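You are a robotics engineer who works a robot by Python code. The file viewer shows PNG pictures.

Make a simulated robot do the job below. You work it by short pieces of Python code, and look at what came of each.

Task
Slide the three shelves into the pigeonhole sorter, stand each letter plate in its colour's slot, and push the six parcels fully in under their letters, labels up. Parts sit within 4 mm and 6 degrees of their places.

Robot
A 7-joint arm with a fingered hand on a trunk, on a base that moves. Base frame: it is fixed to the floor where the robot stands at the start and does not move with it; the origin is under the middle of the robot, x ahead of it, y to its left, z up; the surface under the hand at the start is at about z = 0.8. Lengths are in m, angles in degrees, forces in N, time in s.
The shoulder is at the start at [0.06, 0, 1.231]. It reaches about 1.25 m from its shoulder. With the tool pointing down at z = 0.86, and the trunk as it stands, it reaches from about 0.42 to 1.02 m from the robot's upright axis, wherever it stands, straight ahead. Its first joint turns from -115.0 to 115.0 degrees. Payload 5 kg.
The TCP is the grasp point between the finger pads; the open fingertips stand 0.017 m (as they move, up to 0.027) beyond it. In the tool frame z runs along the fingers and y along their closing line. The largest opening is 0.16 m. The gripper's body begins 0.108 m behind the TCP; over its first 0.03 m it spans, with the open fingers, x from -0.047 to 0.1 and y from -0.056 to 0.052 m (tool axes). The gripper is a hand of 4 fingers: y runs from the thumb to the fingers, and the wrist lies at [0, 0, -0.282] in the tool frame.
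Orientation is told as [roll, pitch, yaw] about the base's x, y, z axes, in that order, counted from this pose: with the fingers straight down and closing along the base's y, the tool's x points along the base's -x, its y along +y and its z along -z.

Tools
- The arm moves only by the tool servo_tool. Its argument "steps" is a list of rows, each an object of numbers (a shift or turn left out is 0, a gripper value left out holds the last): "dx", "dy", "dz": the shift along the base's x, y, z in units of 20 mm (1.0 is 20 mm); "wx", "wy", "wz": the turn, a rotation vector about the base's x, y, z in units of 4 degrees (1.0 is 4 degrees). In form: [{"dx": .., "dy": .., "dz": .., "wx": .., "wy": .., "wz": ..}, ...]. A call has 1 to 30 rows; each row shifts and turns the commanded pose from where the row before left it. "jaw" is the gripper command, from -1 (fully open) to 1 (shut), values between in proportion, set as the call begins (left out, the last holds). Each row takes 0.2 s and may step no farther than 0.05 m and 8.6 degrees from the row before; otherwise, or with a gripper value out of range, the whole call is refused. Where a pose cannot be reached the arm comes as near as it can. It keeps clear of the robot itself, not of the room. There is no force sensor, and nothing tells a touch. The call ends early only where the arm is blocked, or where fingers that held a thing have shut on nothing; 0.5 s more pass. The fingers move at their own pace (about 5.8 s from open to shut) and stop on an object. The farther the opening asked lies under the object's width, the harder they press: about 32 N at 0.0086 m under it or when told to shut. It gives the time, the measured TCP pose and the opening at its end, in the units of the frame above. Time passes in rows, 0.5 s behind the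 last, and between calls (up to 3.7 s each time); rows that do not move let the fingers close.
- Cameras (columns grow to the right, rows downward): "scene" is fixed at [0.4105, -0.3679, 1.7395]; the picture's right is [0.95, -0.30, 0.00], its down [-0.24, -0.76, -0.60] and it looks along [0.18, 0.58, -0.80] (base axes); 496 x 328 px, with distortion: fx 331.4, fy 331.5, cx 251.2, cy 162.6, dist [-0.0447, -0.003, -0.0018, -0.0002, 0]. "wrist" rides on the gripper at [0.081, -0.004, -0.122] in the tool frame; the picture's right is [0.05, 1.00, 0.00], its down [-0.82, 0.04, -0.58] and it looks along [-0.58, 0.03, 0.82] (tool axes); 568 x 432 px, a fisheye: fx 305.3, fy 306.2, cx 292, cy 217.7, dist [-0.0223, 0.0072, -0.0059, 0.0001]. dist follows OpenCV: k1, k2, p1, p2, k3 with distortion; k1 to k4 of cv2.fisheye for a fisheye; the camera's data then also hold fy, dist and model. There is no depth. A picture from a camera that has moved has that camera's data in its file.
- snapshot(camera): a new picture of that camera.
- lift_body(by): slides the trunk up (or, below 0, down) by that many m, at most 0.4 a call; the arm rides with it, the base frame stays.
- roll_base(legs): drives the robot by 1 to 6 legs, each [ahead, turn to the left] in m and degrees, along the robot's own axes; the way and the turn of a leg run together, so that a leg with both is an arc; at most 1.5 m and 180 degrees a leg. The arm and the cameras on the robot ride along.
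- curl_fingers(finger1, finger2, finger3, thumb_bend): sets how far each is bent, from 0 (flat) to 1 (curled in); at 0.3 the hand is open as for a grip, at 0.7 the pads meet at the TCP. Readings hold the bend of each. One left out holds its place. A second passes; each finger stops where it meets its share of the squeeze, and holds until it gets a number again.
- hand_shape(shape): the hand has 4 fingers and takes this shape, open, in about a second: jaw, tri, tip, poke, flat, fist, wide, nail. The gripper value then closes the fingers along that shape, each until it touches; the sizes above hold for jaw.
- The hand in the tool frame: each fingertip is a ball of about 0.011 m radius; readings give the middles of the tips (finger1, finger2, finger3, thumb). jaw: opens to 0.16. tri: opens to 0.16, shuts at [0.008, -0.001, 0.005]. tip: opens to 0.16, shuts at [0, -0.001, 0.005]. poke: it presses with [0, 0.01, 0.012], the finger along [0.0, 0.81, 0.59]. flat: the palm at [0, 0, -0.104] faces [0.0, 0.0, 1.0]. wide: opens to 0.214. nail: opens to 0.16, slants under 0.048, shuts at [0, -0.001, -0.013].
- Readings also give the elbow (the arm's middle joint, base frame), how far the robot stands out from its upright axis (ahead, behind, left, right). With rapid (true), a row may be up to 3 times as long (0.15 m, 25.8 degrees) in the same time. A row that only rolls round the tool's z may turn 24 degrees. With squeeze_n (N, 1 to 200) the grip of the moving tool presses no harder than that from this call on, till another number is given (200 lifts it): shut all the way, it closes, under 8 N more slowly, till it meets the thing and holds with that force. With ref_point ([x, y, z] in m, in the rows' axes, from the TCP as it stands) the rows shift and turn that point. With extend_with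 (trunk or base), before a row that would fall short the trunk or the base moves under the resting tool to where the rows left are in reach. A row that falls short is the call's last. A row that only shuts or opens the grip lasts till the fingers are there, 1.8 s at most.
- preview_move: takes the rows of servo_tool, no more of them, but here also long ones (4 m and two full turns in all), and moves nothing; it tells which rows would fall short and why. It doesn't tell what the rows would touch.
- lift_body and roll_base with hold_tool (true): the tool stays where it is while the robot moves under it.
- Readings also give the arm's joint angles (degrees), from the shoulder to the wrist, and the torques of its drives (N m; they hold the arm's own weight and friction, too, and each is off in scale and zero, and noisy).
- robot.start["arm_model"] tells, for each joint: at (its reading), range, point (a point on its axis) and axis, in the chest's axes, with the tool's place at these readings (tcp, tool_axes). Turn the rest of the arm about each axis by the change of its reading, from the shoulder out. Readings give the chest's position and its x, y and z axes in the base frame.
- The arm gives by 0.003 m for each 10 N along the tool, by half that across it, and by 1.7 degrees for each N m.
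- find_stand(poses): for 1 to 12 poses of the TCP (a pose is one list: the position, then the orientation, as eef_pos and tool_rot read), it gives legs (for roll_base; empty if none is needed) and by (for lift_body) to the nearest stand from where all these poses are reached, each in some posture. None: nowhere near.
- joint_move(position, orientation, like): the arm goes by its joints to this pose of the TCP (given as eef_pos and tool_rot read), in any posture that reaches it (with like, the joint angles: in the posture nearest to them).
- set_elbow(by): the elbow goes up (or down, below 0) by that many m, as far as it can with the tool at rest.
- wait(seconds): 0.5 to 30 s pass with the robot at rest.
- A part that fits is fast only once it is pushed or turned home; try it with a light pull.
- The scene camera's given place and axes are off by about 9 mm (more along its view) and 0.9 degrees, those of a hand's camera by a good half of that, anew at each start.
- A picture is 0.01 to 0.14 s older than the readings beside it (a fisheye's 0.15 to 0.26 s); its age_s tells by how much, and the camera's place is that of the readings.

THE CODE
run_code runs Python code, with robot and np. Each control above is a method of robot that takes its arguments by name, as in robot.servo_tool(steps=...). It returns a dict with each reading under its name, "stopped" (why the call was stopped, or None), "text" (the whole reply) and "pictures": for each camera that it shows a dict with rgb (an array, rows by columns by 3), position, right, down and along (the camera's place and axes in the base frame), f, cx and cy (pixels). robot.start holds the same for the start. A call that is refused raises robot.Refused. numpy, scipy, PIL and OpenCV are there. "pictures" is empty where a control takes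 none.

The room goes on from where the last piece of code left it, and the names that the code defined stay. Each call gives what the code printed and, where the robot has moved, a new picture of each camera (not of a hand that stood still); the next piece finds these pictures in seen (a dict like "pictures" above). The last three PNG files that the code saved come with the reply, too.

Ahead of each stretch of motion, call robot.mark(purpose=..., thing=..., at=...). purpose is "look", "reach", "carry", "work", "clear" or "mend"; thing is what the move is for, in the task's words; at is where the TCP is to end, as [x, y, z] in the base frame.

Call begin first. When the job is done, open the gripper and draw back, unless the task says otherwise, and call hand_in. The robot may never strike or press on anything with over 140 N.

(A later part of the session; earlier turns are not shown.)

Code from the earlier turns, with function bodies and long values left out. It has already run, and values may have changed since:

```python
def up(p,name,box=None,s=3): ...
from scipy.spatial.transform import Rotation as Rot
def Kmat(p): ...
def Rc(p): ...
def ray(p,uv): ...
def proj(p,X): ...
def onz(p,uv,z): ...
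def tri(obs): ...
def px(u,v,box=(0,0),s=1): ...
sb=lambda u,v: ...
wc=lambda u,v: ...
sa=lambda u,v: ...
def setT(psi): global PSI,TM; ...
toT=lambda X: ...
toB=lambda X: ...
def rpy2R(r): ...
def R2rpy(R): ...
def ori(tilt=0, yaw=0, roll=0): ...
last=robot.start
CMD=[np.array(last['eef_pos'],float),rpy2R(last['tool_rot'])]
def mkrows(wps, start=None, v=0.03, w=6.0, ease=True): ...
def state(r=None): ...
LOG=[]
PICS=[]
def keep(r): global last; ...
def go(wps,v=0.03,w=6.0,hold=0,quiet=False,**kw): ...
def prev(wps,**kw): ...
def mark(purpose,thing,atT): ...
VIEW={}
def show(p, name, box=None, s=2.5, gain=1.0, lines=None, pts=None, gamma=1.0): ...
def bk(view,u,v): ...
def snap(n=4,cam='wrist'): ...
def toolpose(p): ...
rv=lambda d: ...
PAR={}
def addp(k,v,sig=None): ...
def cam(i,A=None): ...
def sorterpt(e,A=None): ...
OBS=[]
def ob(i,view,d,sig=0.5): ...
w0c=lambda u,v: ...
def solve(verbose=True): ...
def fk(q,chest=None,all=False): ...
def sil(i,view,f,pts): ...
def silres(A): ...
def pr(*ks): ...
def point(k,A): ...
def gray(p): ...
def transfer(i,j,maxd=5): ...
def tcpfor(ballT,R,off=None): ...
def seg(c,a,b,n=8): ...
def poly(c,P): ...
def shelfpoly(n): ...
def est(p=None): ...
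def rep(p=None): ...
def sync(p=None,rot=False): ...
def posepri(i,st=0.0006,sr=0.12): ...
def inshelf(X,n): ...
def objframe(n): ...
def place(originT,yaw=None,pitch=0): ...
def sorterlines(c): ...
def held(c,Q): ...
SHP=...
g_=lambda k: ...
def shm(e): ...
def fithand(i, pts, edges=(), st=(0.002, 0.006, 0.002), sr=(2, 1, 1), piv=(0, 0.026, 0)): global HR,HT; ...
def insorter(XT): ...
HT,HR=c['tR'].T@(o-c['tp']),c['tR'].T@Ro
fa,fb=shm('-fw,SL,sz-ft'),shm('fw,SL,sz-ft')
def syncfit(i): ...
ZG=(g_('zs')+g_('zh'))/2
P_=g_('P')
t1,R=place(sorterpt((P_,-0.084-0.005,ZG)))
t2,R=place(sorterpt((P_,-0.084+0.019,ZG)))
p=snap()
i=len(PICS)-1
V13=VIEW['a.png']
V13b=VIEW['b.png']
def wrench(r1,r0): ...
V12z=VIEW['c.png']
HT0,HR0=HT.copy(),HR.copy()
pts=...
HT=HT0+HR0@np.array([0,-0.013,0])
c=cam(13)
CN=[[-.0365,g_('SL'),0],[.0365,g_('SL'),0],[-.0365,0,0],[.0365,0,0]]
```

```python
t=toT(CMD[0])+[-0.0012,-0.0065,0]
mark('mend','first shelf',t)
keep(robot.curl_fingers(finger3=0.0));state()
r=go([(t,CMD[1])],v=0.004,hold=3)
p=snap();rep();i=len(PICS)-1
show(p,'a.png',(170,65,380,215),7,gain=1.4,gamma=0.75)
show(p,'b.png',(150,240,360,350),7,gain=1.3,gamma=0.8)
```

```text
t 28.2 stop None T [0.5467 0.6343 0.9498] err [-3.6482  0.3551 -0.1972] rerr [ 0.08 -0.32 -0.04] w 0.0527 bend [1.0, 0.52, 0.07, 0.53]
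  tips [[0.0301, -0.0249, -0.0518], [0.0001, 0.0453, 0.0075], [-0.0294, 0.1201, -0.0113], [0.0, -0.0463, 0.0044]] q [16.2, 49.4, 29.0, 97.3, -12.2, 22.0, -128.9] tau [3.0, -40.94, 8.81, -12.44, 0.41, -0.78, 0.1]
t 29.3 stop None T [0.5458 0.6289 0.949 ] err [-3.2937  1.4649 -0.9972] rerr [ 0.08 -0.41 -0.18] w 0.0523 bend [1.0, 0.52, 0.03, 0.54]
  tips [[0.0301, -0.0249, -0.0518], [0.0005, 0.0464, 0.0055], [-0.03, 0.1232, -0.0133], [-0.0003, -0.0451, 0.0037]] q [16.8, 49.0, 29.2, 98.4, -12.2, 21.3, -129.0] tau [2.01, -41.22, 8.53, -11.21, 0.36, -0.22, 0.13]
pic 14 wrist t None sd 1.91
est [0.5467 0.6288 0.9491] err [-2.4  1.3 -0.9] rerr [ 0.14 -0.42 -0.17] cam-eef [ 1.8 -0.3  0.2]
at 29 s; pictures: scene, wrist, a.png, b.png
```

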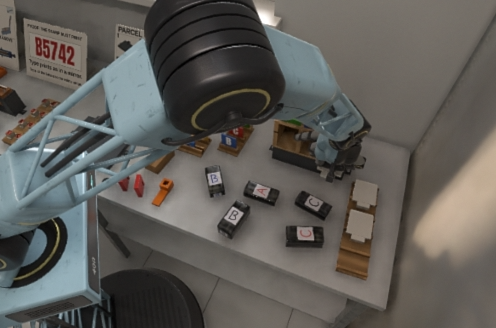

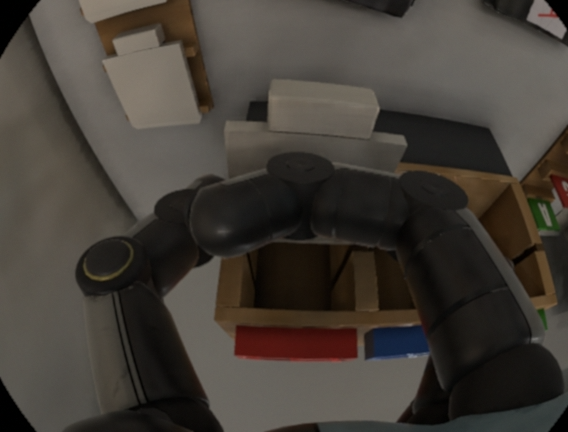

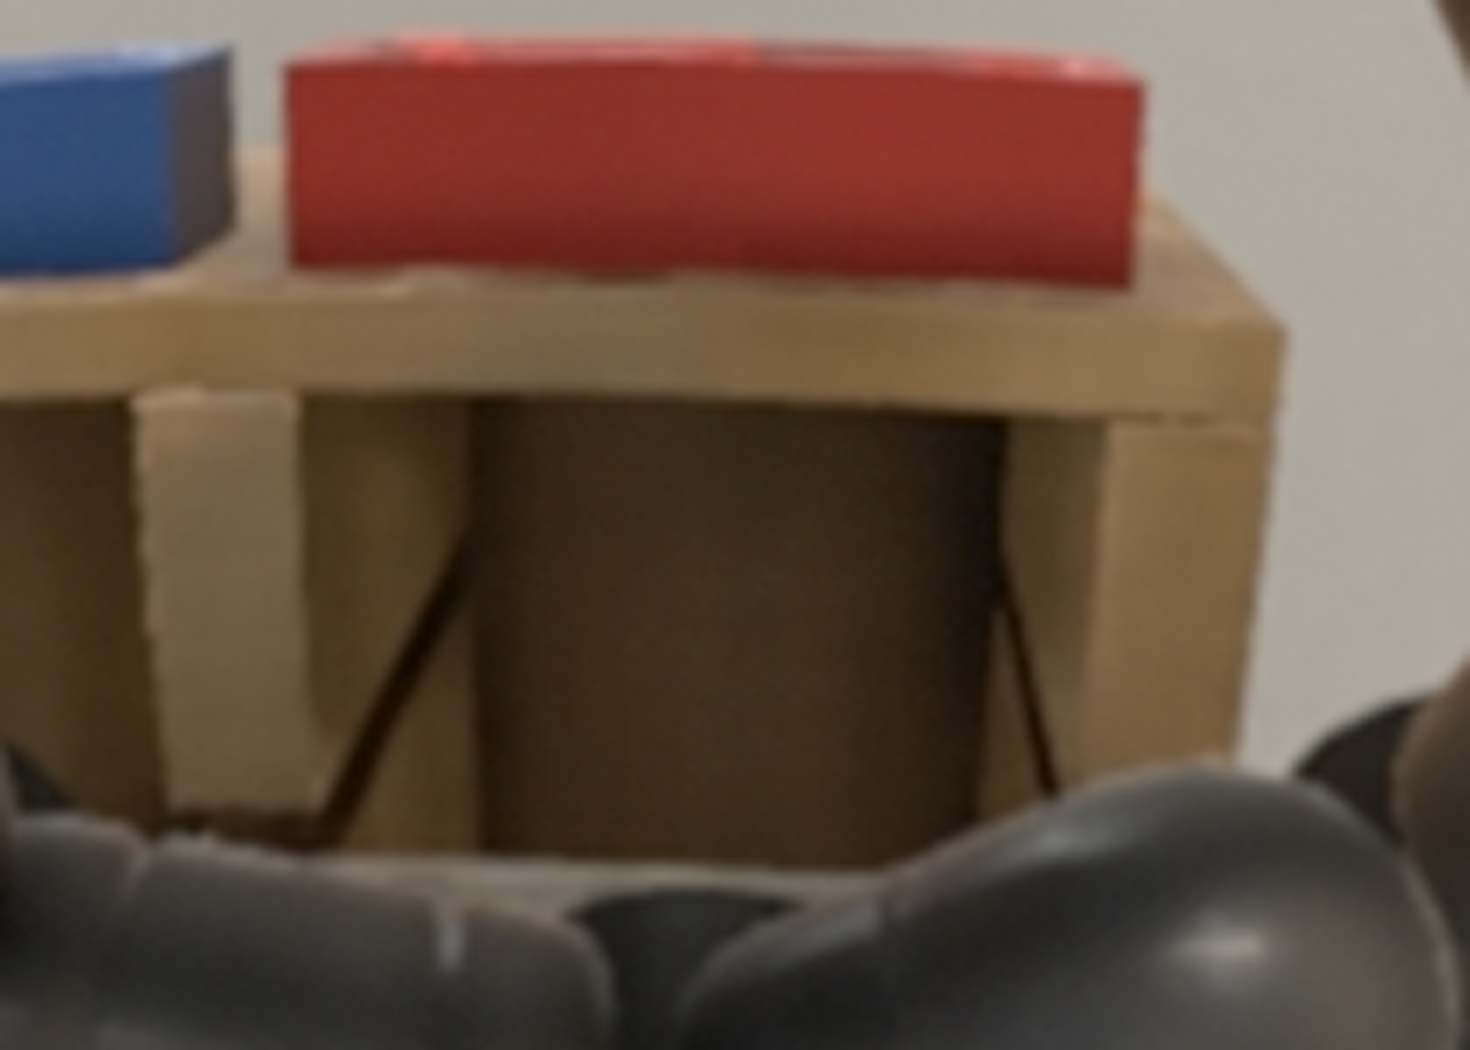

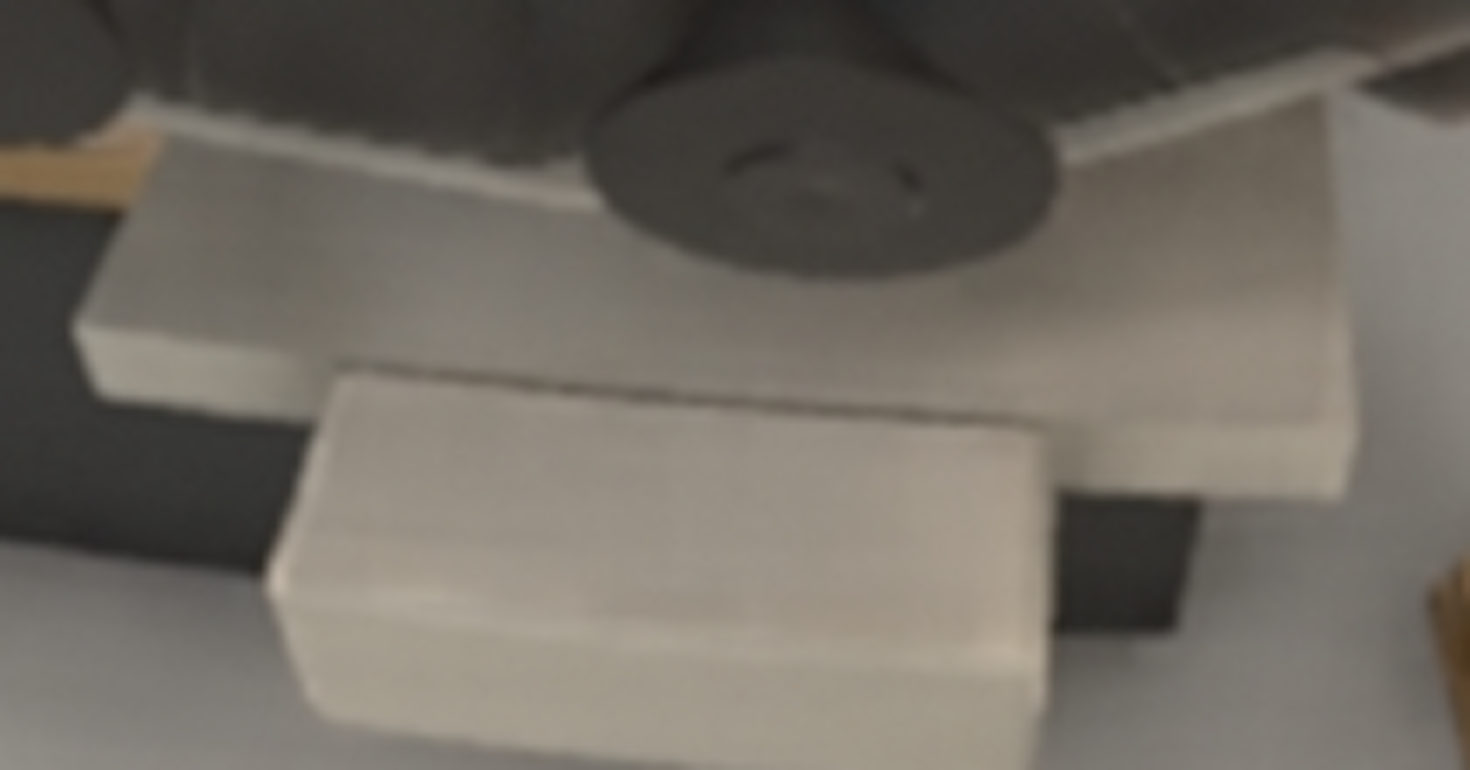

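```python
ob(14,V13,{'P/2-t/2,0,zc':(132,400),'P/2+t/2,0,zc':(299,394),'P/2-t/2,0,zh':(168,807),'P/2+t/2,0,zh':(320,812),'1.5*P-t/2,0,zc':(1111,420),'W,0,zc':(1276,428),'W,0,zo':(1288,330),'P-hw,h0,zo':(291,267),'P+hw,h0,zo':(1133,290),'P-hw,h0,hz':(284,68),'P+hw,h0,hz':(1146,84)},0.4)
ob(14,V13b,{'W-ins,ins,zt':(1176,633)},0.7)
posepri(14);sd=solve(False);pr(('pt',14),('pr',14))
pts=[(shm(k),bk(V13b,*uv)) for k,uv in {'-sw,0,sz':(70,322),'sw,0,sz':(1360,424),'-sw,0,sz-sth':(98,396),'sw,0,sz-sth':(1343,499),'-tw,-td,sz-tt':(264,584),'tw,-td,sz-tt':(1052,672),'-tw,-td,sz-tb':(318,718),'-tw,0,sz-tt':(339,370),'tw,0,sz-tt':(1055,436)}.items()]
fithand(14,pts,[(fa,fb,bk(V13,400,852)),(fa,fb,bk(V13,620,860)),(fa,fb,bk(V13,840,872)),(shm('sw,0,sz'),shm('sw,SL,sz'),bk(V13b,1328,100)),(shm('-sw,0,sz'),shm('-sw,SL,sz'),bk(V13b,160,142))],st=(.006,.003,.003),sr=(8,2,2),piv=(0,0.039,0))
c=cam(14)
print(insorter(held(c,CN))-[g_('P'),0,(g_('zs')+g_('zh'))/2])
print('balls in shelf frame',[(HR.T@(np.array(t)-HT)).round(4) for t in (last['fingertips'][1],last['fingertips'][3])])
print('shelf rot',np.degrees(Rot.from_matrix(TM.T@c['tR']@HR).as_rotvec()))
s=snap(cam='scene');show(s,'a.png',(270,95,400,215),9,gain=1.3,gamma=0.8,lines=poly(cam('S'),held(c,SHP)))
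show(PICS[14],'b.png',(140,60,400,360),4.5,gain=1.3,gamma=0.8,lines=sorterlines(c)+poly(c,held(c,SHP)))
for L in LOG[-9:]: print(L['time_s'],toT(L['eef_pos']),L['joint torques'],L['bend'])
```

```text
3 rms 0.38 [('sh3:-tw,-td,sz-tb', array([1.3, 0. ]))]
1 rms 0.48 [('-W+ins,ins,zt', array([-0.4, -1.5])), ('-P/2+t/2,0,zh', array([-1.2, -0. ])), ('-P-hw,h0,hz', array([-1.2, -0.1]))]
0 rms 0.61 [('-P-hw,h0,hz', array([0.2, 1.3])), ('-P-hw,h1,hz', array([0.8, 1.3]))]
S rms 0.33 []
5 rms 0.44 []
4 rms 0.47 [('P/2-t/2,0,zs', array([0.9, 1.8]))]
7 rms 0.48 []
8 rms 0.69 [('P/2+t/2,0,zs', array([-2.4, -0.1]))]
9 rms 0.58 [('W-ins,ins,zt', array([1.2, 0.3])), ('sh1:-fw,SL,sz-ft', array([-2.6, -0. ]))]
12 rms 0.56 [('-W+ins,ins,zt', array([ 1.9, -0.3])), ('W-ins,ins,zt', array([ 1.5, -0.2])), ('sh3:sw,0,sz', array([-0.3, -1.3])), ('sh3:-sw,0,sz', array([-1.3, -0.4]))]
13 rms 0.43 [('W-ins,ins,zt', array([ 1.2, -0.2]))]
14 rms 0.34 []
('pt', 14) [-0.0006 -0.0001  0.0001] +- [0.0003 0.0004 0.0003]
('pr', 14) [-0.0145  0.085  -0.0162] +- [0.1019 0.098  0.116 ]
hand fit [ 4.6 -1.5 -0.7] [ 4.78  0.16 -0.64] res [-0.2 -0.9 -0.2 -1.5  0.2  0.2 -0.1 -0.2 -0.3  0.   0.4  1.4  0.2  0.1  0.2 -0.2 -0.5  0.6 -0.  -0.1  0.3 -0.   0.3]
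[[-0.0354 -0.0021 -0.0006]
 [ 0.0375 -0.0058  0.0006]
 [-0.0395 -0.086  -0.0061]
 [ 0.0334 -0.0896 -0.0049]]
balls in shelf frame [array([-0.0445,  0.0416,  0.0024]), array([0.0469, 0.0455, 0.0029])]
shelf rot [ 3.6803 -1.0297 -2.4239]
pic 15 scene t None sd 0.63
16.8 [0.6889 0.3923 0.8258] [1.52, -42.02, 10.31, -8.8, 0.41, 0.05, 0.13] [1.0, 0.45, 0.4, 0.46]
18.1 [0.6891 0.3924 0.826 ] [1.97, -42.11, 10.43, -8.27, 0.5, 0.04, 0.12] [1.0, 0.53, 0.4, 0.54]
18.6 [0.6891 0.3924 0.826 ] [2.04, -42.25, 10.9, -8.38, 0.49, 0.09, 0.01] [1.0, 0.52, 0.4, 0.54]
20.1 [0.6905 0.3903 0.861 ] [2.41, -42.05, 11.31, -8.94, 0.57, 0.02, 0.17] [1.0, 0.52, 0.4, 0.54]
21.1 [0.6904 0.3904 0.861 ] [2.27, -42.06, 10.93, -8.51, 0.44, -0.07, 0.13] [1.0, 0.53, 0.22, 0.53]
24.6 [0.55   0.6058 0.951 ] [2.87, -40.63, 8.82, -10.55, 0.37, -0.36, 0.06] [1.0, 0.52, 0.2, 0.54]
26.9 [0.55   0.6316 0.9507] [-3.5, -41.75, 13.92, -14.79, 1.13, -2.46, 0.15] [1.0, 0.52, 0.2, 0.54]
28.2 [0.5467 0.6343 0.9498] [3.0, -40.94, 8.81, -12.44, 0.41, -0.78, 0.1] [1.0, 0.52, 0.07, 0.53]
29.3 [0.5458 0.6289 0.949 ] [2.01, -41.22, 8.53, -11.21, 0.36, -0.22, 0.13] [1.0, 0.52, 0.03, 0.54]
at 29 s; pictures: a.png, b.png
```

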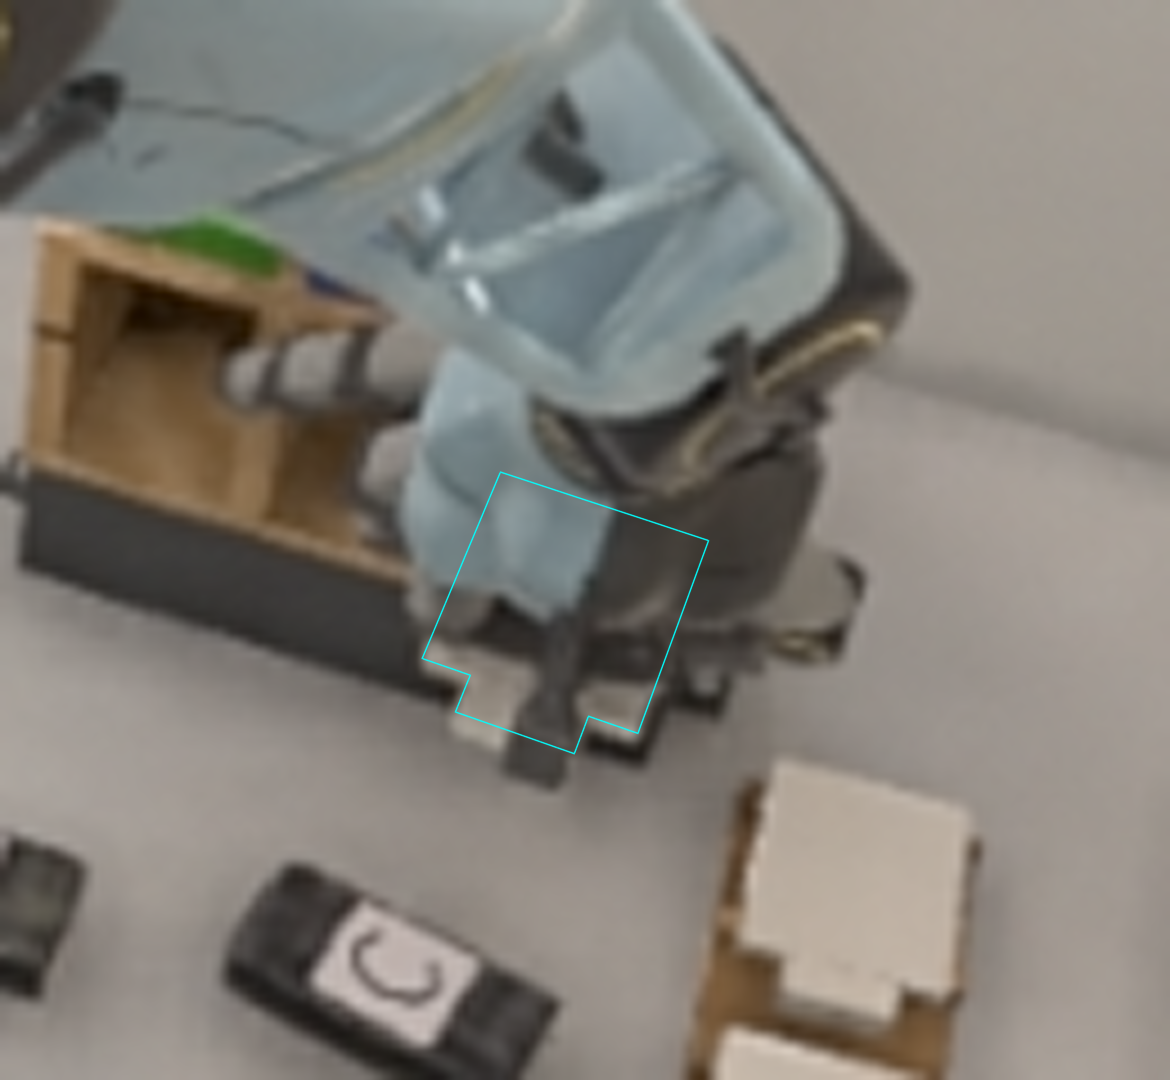

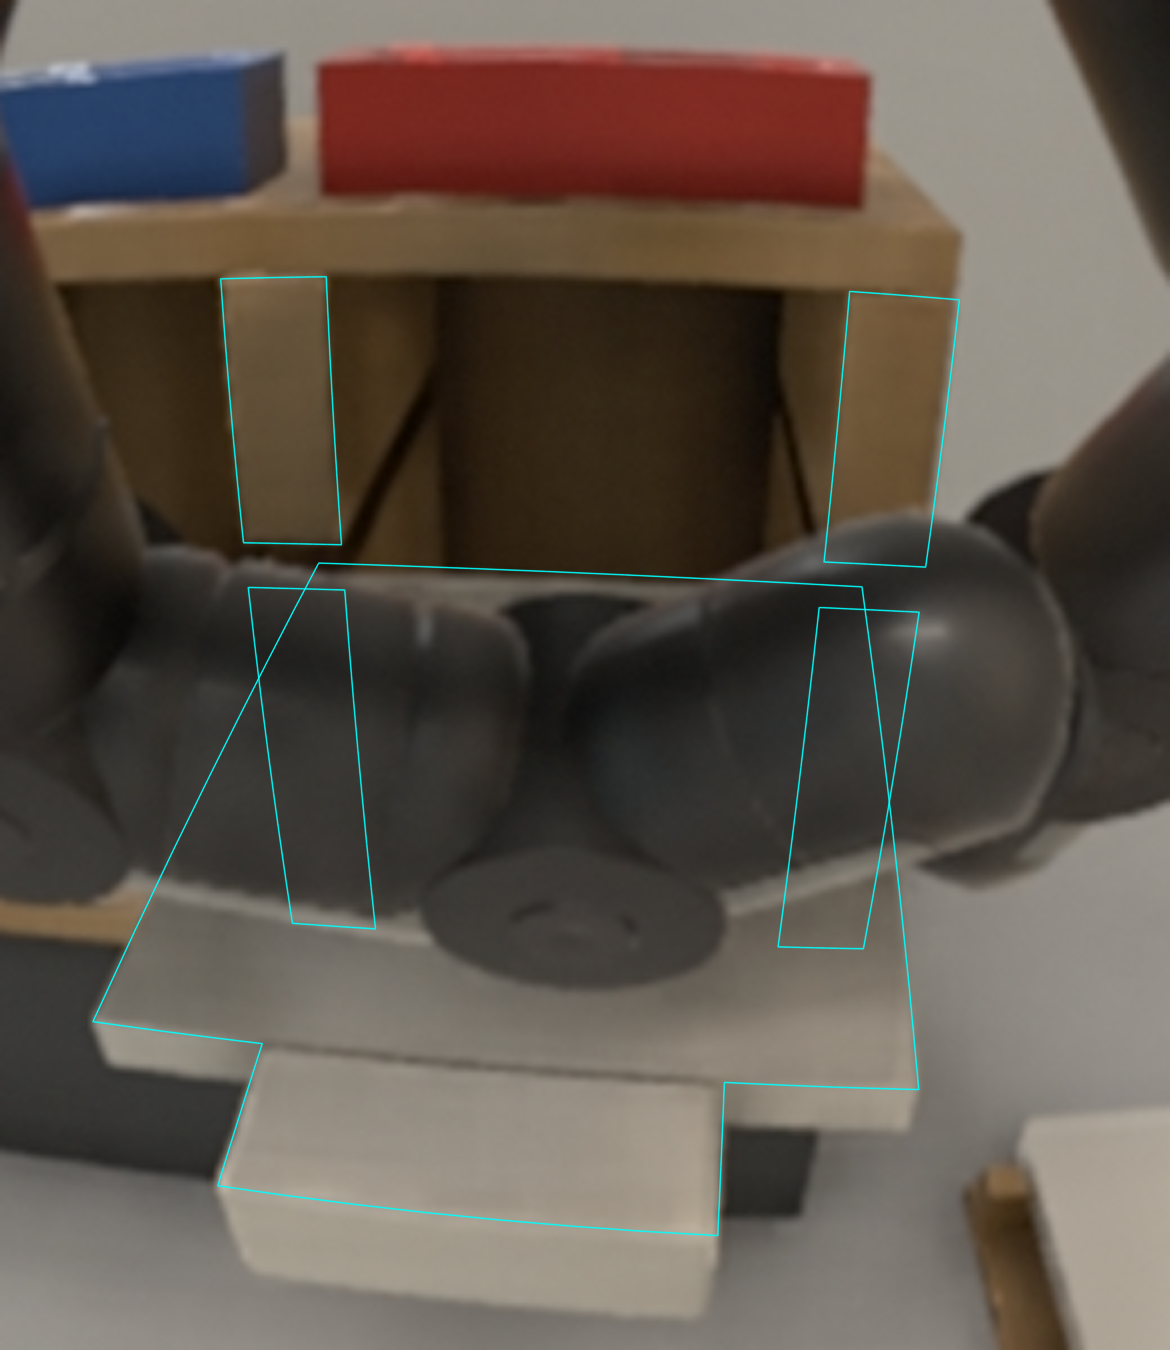

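```python
CMD[0]=CMD[0]+toB([-0.002,0.0008,-0.0009]);CMD[1]=cam(14)['tR'].copy()   # back on the mean command chain
o=point('sh1:0,0.003,sz-0.003',PAR)
t,R=place(o+[0,0,0.001],yaw=3.8);print(t,R2rpy(R))
mark('mend','first shelf',t)
keep(robot.curl_fingers(finger3=0.42))
r=go([([0.56,0.58,0.945],CMD[1]),(t+[-0.01,0.01,0.07],R),(t+[0,0,0.025],R)],v=0.024,hold=2)
p=snap();rep();i=len(PICS)-1
c=cam(i);show(p,'a.png',(140,60,400,360),4.5,gain=1.3,gamma=0.8,lines=poly(c,shelfpoly('sh1'))+poly(c,shelfpoly('sh2'))+poly(c,held(c,SHP)))
```

```text
[0.6911 0.4118 0.8282] [  1.0205 -19.1956  55.9865]
t 33.7 stop None T [0.6885 0.4102 0.8537] err [-2.5873 -1.6745  0.5026] rerr [-0.09 -0.03  0.21] w 0.0516 bend [1.0, 0.51, 0.29, 0.55]
  tips [[0.0301, -0.0249, -0.0518], [0.0001, 0.0474, 0.0075], [-0.0307, 0.0921, 0.0052], [0.0007, -0.0427, 0.0043]] q [39.0, 60.1, 32.5, 93.0, -18.3, 29.4, -152.7] tau [1.92, -42.98, 9.7, -9.02, 0.51, -0.02, 0.09]
pic 16 wrist t None sd 3.27
est [0.6893 0.4104 0.8544] err [-1.8 -1.5  1.2] rerr [-0.07 -0.07  0.21] cam-eef [1.5 0.4 1.4]
at 34 s; pictures: scene, wrist, a.png
```

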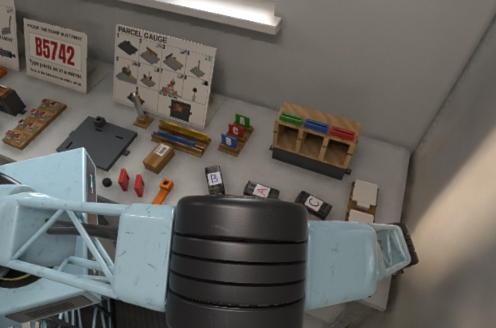

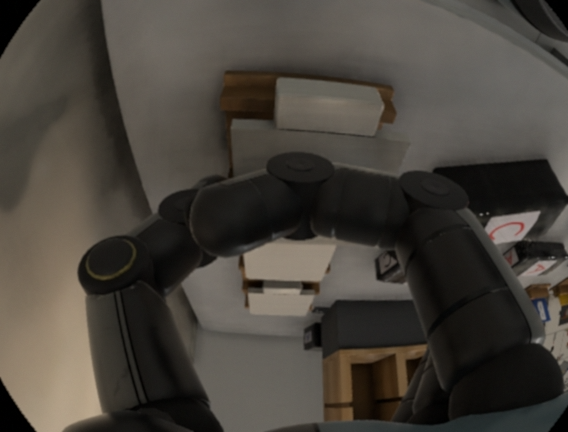

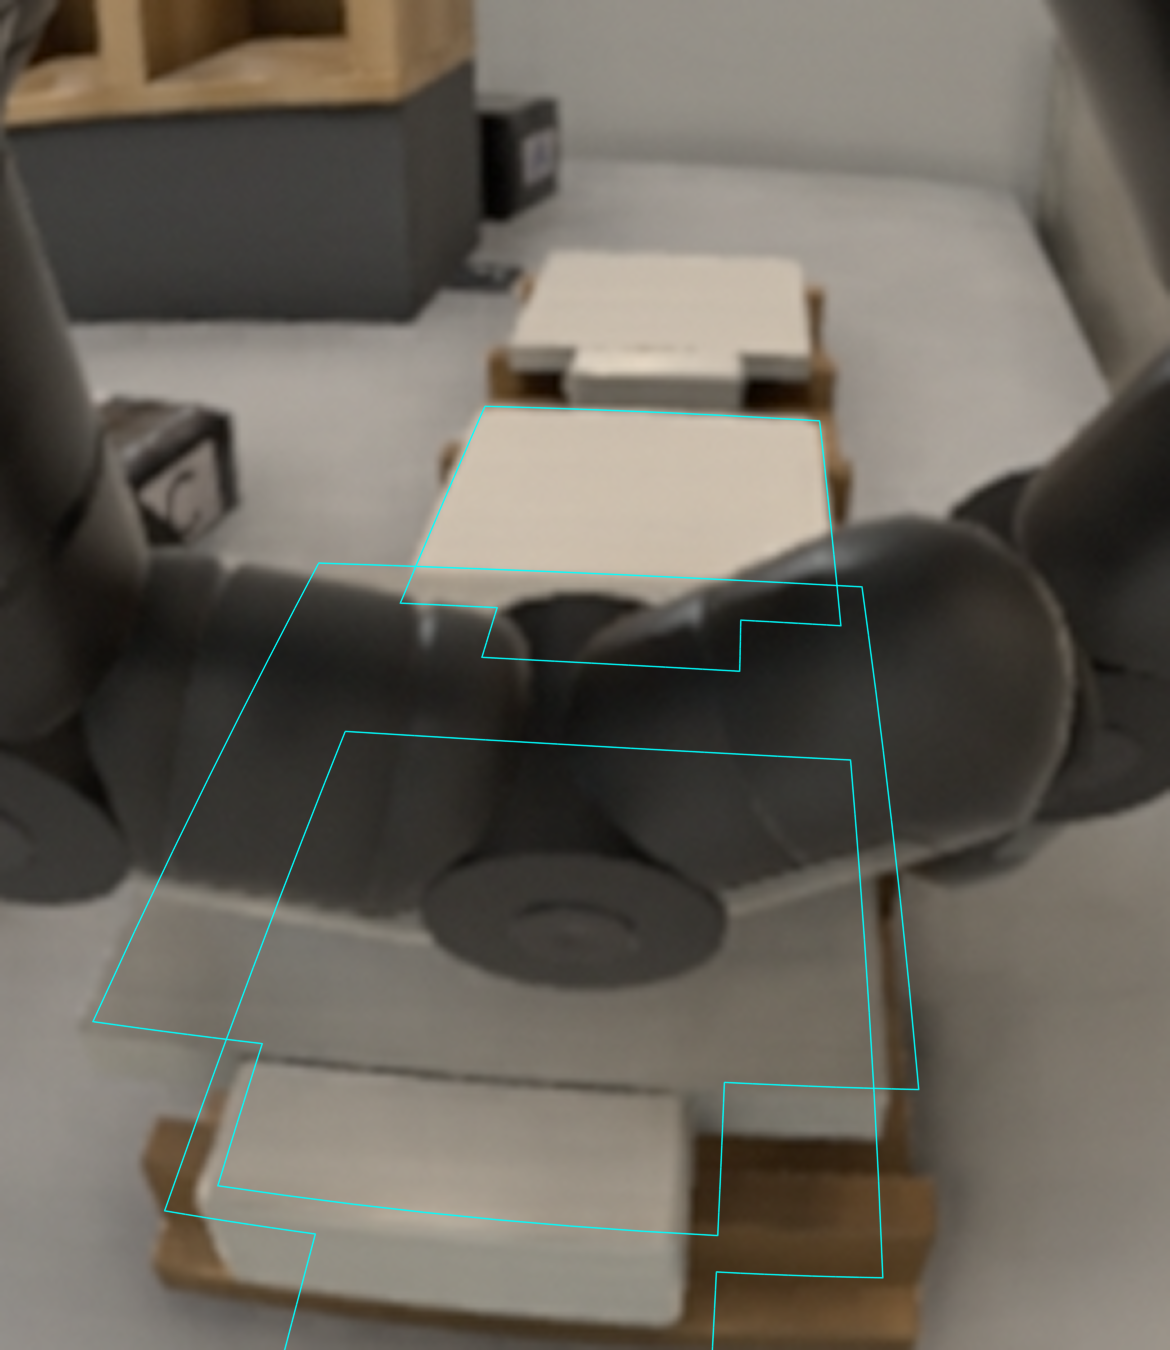

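```python
keep(robot.curl_fingers(finger3=0.42));state()
t=t+[0.002,0.001,0.0]
r=go([(t,R)],v=0.007,hold=1,squeeze_n=200)
print(wrench(LOG[-1],LOG[-2]))
keep(robot.curl_fingers(finger1=0.94,finger2=0.47,thumb_bend=0.47));state()
p=snap();rep();i=len(PICS)-1
c=cam(i);show(p,'a.png',(140,60,400,360),4.5,gain=1.3,gamma=0.8,lines=poly(c,shelfpoly('sh1'))+poly(c,shelfpoly('sh2')))
```

```text
t 34.7 stop None T [0.6886 0.4101 0.8536] err [-2.5233 -1.7514  0.4026] rerr [-0.08 -0.12 -0.03] w 0.0527 bend [1.0, 0.53, 0.34, 0.53]
  tips [[0.0301, -0.0249, -0.0518], [0.0003, 0.0443, 0.0071], [-0.0302, 0.0833, 0.0066], [0.0005, -0.0458, 0.004]] q [38.9, 60.0, 32.5, 93.1, -18.3, 29.3, -152.6] tau [2.93, -43.29, 10.75, -8.73, 0.45, 0.08, 0.09]
t 36.0 stop None T [0.6919 0.4117 0.8283] err [-1.1814 -1.1384  0.1026] rerr [-0.08 -0.12 -0.03] w 0.0535 bend [1.0, 0.54, 0.4, 0.53]
  tips [[0.0301, -0.0249, -0.0518], [0.0, 0.0428, 0.006], [-0.0295, 0.0703, 0.0071], [0.0002, -0.0481, 0.0036]] q [38.4, 62.3, 31.7, 92.0, -19.0, 28.1, -152.7] tau [2.21, -43.76, 10.17, -9.14, 0.45, -0.05, 0.14]
[ 0.5  0.3 -0.4]
t 37.1 stop None T [0.6918 0.4118 0.8285] err [-1.2454 -1.0616  0.3026] rerr [-0.08 -0.12 -0.03] w 0.0492 bend [0.94, 0.47, 0.42, 0.47]
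  tips [[0.0297, -0.0239, -0.0391], [-0.0001, 0.0575, 0.0058], [-0.0306, 0.0666, 0.0064], [-0.0004, -0.0599, 0.0038]] q [38.4, 62.3, 31.7, 92.0, -19.0, 28.1, -152.7] tau [2.5, -43.31, 9.86, -8.57, 0.43, 0.09, 0.07]
pic 17 wrist t None sd 3.03
est [0.6916 0.4115 0.829 ] err [-1.5 -1.3  0.8] rerr [-0.06 -0.11  0.04] cam-eef [-0.5 -0.4  1. ]
at 37 s; pictures: scene, wrist, a.png
```

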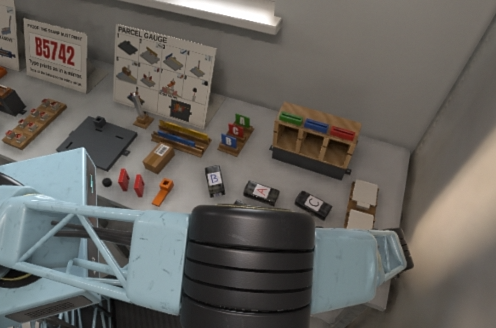

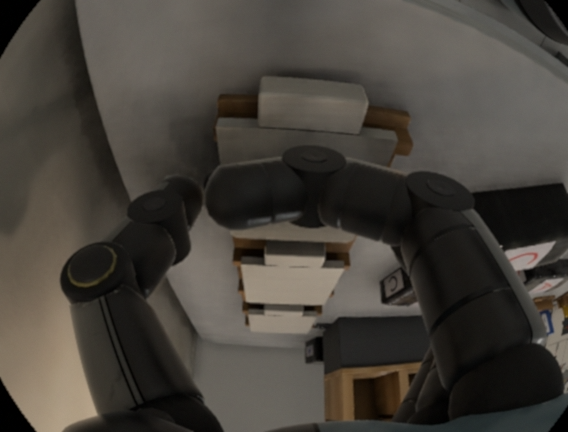

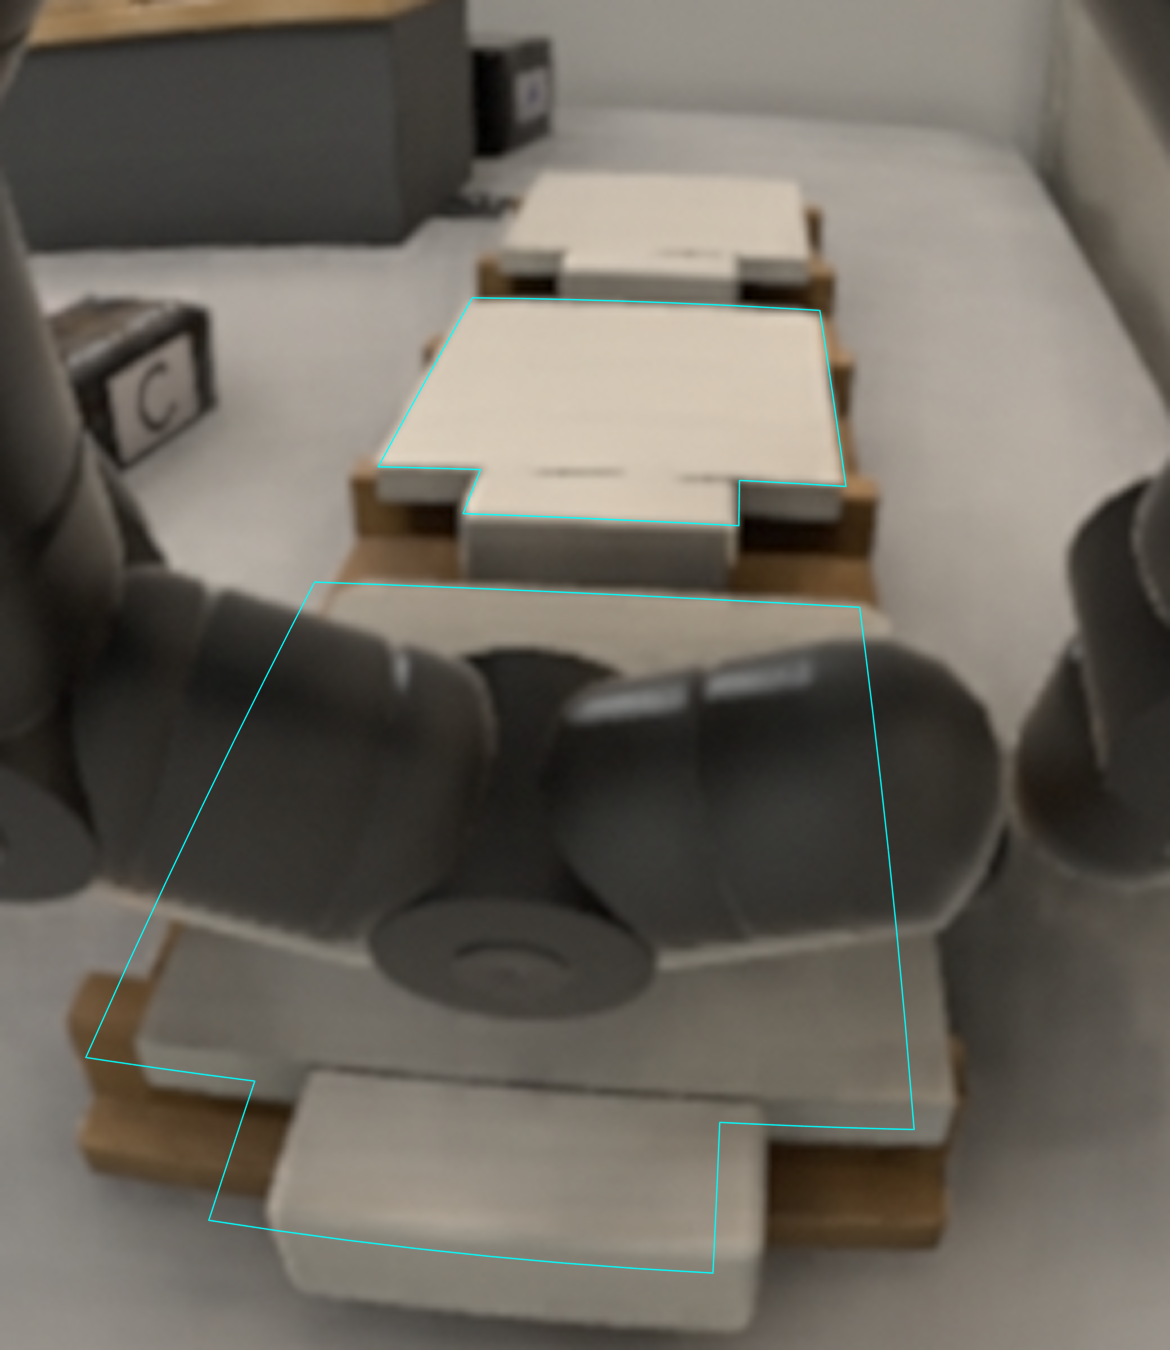

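```python
VA=VIEW['a.png']
show(PICS[17],'a.png',(150,260,360,370),7,gain=1.3,gamma=0.8);V17=VIEW['a.png']
show(PICS[17],'b.png',(190,95,360,215),8,gain=1.1,gamma=0.9);V17b=VIEW['b.png']
```

```text
at 37 s; pictures: a.png, b.png
```

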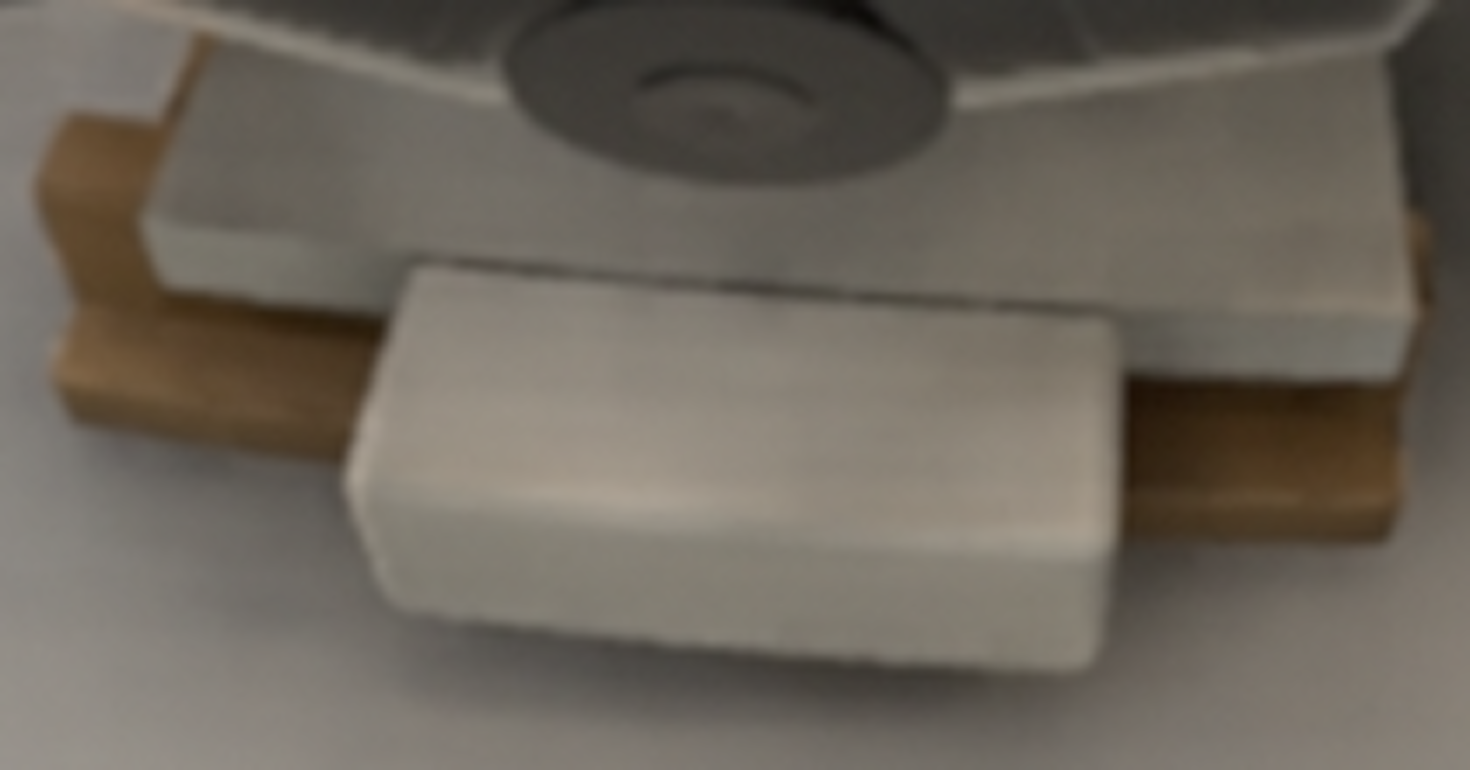

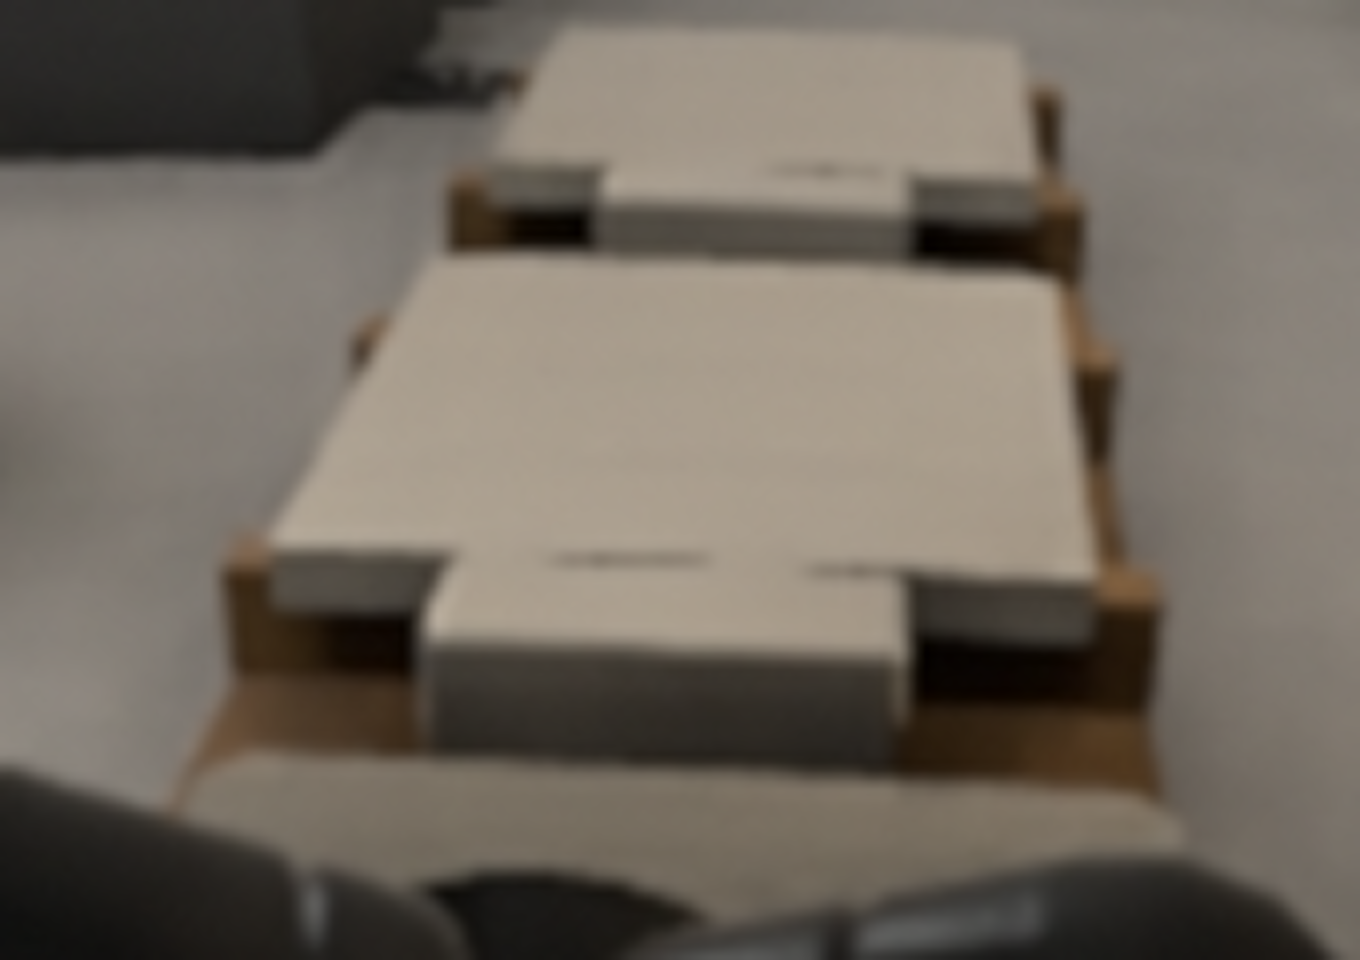

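```python
addp('sh1b',PAR['sh1']+[.004,.003,0],np.array([.02,.02,5]));addp('fl',.006,.003)
OBS[:]=[o for o in OBS if not(o[0]==9 and o[1]=='sh1:-fw,SL,sz-ft') and not (o[0]==8 and o[1]=='P/2+t/2,0,zs')]
ob(17,V17,{'sh1b:-sw,0,sz':(136,214),'sh1b:sw,0,sz':(1419,314),'sh1b:-sw,0,sz-sth':(160,286),'sh1b:sw,0,sz-sth':(1398,382),'sh1b:-tw,-td,sz-tt':(338,484),'sh1b:tw,-td,sz-tt':(1120,552),'sh1b:-tw,-td,sz-tb':(392,610),'sh1b:tw,-td,sz-tb':(1098,672),'sh1b:-tw,0,sz-tt':(412,263),'sh1b:tw,0,sz-tt':(1124,320),'#srFL':(75,423),'#srFR':(1390,543)})
ob(17,V17b,{'sh1b:-fw,SL,sz-ft':(243,750),'sh1b:fw,SL,sz-ft':(1132,793),'sh1b:sw,SL-fl,sz':(1180,815),'sh1b:-sw,SL-fl,sz':(197,772),'sh2:-sw,0,sz':(264,550),'sh2:sw,0,sz':(1101,585),'sh2:-sw,0,sz-sth':(273,612),'sh2:sw,0,sz-sth':(1094,647),'sh2:-tw,-td,sz-tt':(418,638),'sh2:tw,-td,sz-tt':(910,662),'sh3:sw,0,sz':(1040,183),'sh3:-tw,-td,sz-tt':(596,197),'sh3:tw,-td,sz-tt':(912,212),'sh3:-sw,0,sz-sth':(492,206),'W-ins,ins,zt':(320,155)})
posepri(17);sd=solve(False);pr('fw','ft','fl','SL','sw','sh1b','sh2','sh3','sz',('pt',17),('pr',17))
print('err',toT(cam(17)['tp']-CMD[0])*1000)
R=ori(20,PAR['sh1b'][2]);g=tcpfor(point('sh1b:0,0.0235,sz-0.003',PAR),R);print(g)
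mark('mend','first shelf',g)
CMD[0]=CMD[0]+toB([-0.0007,-0.001,0.0005])
r=go([(g,R)],v=0.008,hold=2)
p=snap();rep();i=len(PICS)-1
c=cam(i);show(p,'a.png',(140,60,400,360),4.5,gain=1.3,gamma=0.8,lines=poly(c,shelfpoly('sh1b'))+poly(c,shelfpoly('sh2')))
```

```text
3 rms 0.38 []
1 rms 0.47 [('-W+ins,ins,zt', array([-0.3, -1.5])), ('-W,0,zp', array([-0.2,  1.2])), ('-P/2+t/2,0,zh', array([-1.2, -0. ])), ('-P-hw,h0,hz', array([-1.2, -0.1]))]
0 rms 0.63 [('-P-hw,h0,hz', array([0.2, 1.4])), ('-P-hw,h1,hz', array([0.8, 1.4]))]
S rms 0.34 []
5 rms 0.47 []
4 rms 0.46 [('P/2-t/2,0,zs', array([1. , 1.7]))]
7 rms 0.5 []
8 rms 0.51 []
9 rms 0.3 []
12 rms 0.54 [('-W+ins,ins,zt', array([ 1.8, -0.4])), ('W-ins,ins,zt', array([ 1.4, -0.4])), ('sh3:sw,0,sz', array([-0.2, -1.4]))]
13 rms 0.42 []
14 rms 0.33 []
17 rms 0.45 [('sh1b:-sw,0,sz', array([-0.1, -1.2])), ('W-ins,ins,zt', array([1.6, 0.9]))]
fw [0.0339] +- [0.0002]
ft [0.0014] +- [0.0004]
fl [0.0053] +- [0.0007]
SL [0.0844] +- [0.0006]
sw [0.0366] +- [0.0001]
sh1b [0.6963 0.3694 4.2922] +- [0.0006 0.0006 0.1481]
sh2 [0.6843 0.4862 3.8092] +- [0.0005 0.0007 0.2487]
sh3 [0.6764 0.6061 4.1368] +- [0.0005 0.0007 0.2673]
sz [0.8233] +- [0.0007]
('pt', 17) [ 0.0002 -0.0001 -0.0001] +- [0.0003 0.0004 0.0003]
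('pr', 17) [-0.0067 -0.0111  0.0214] +- [0.0899 0.0946 0.0919]
err [-1.4993 -1.4846  1.1996]
[0.6944 0.3913 0.8251]
t 38.4 stop None T [0.6937 0.3908 0.8256] err [-0.6919 -0.4776  0.5053] rerr [-0.31  0.16  0.48] w 0.0482 bend [0.94, 0.47, 0.42, 0.48]
  tips [[0.0297, -0.0239, -0.0391], [-0.0001, 0.0575, 0.0058], [-0.0306, 0.0666, 0.0064], [0.0004, -0.0596, 0.0041]] q [40.5, 62.1, 31.8, 94.0, -19.2, 25.6, -153.0] tau [2.24, -42.87, 10.15, -9.02, 0.46, 0.15, 0.18]
pic 18 wrist t None sd 2.24
est [0.6942 0.3913 0.8254] err [-0.2  0.   0.3] rerr [-0.19  0.08  0.47] cam-eef [ 1.   1.  -0.4]
at 38 s; pictures: scene, wrist, a.png
```

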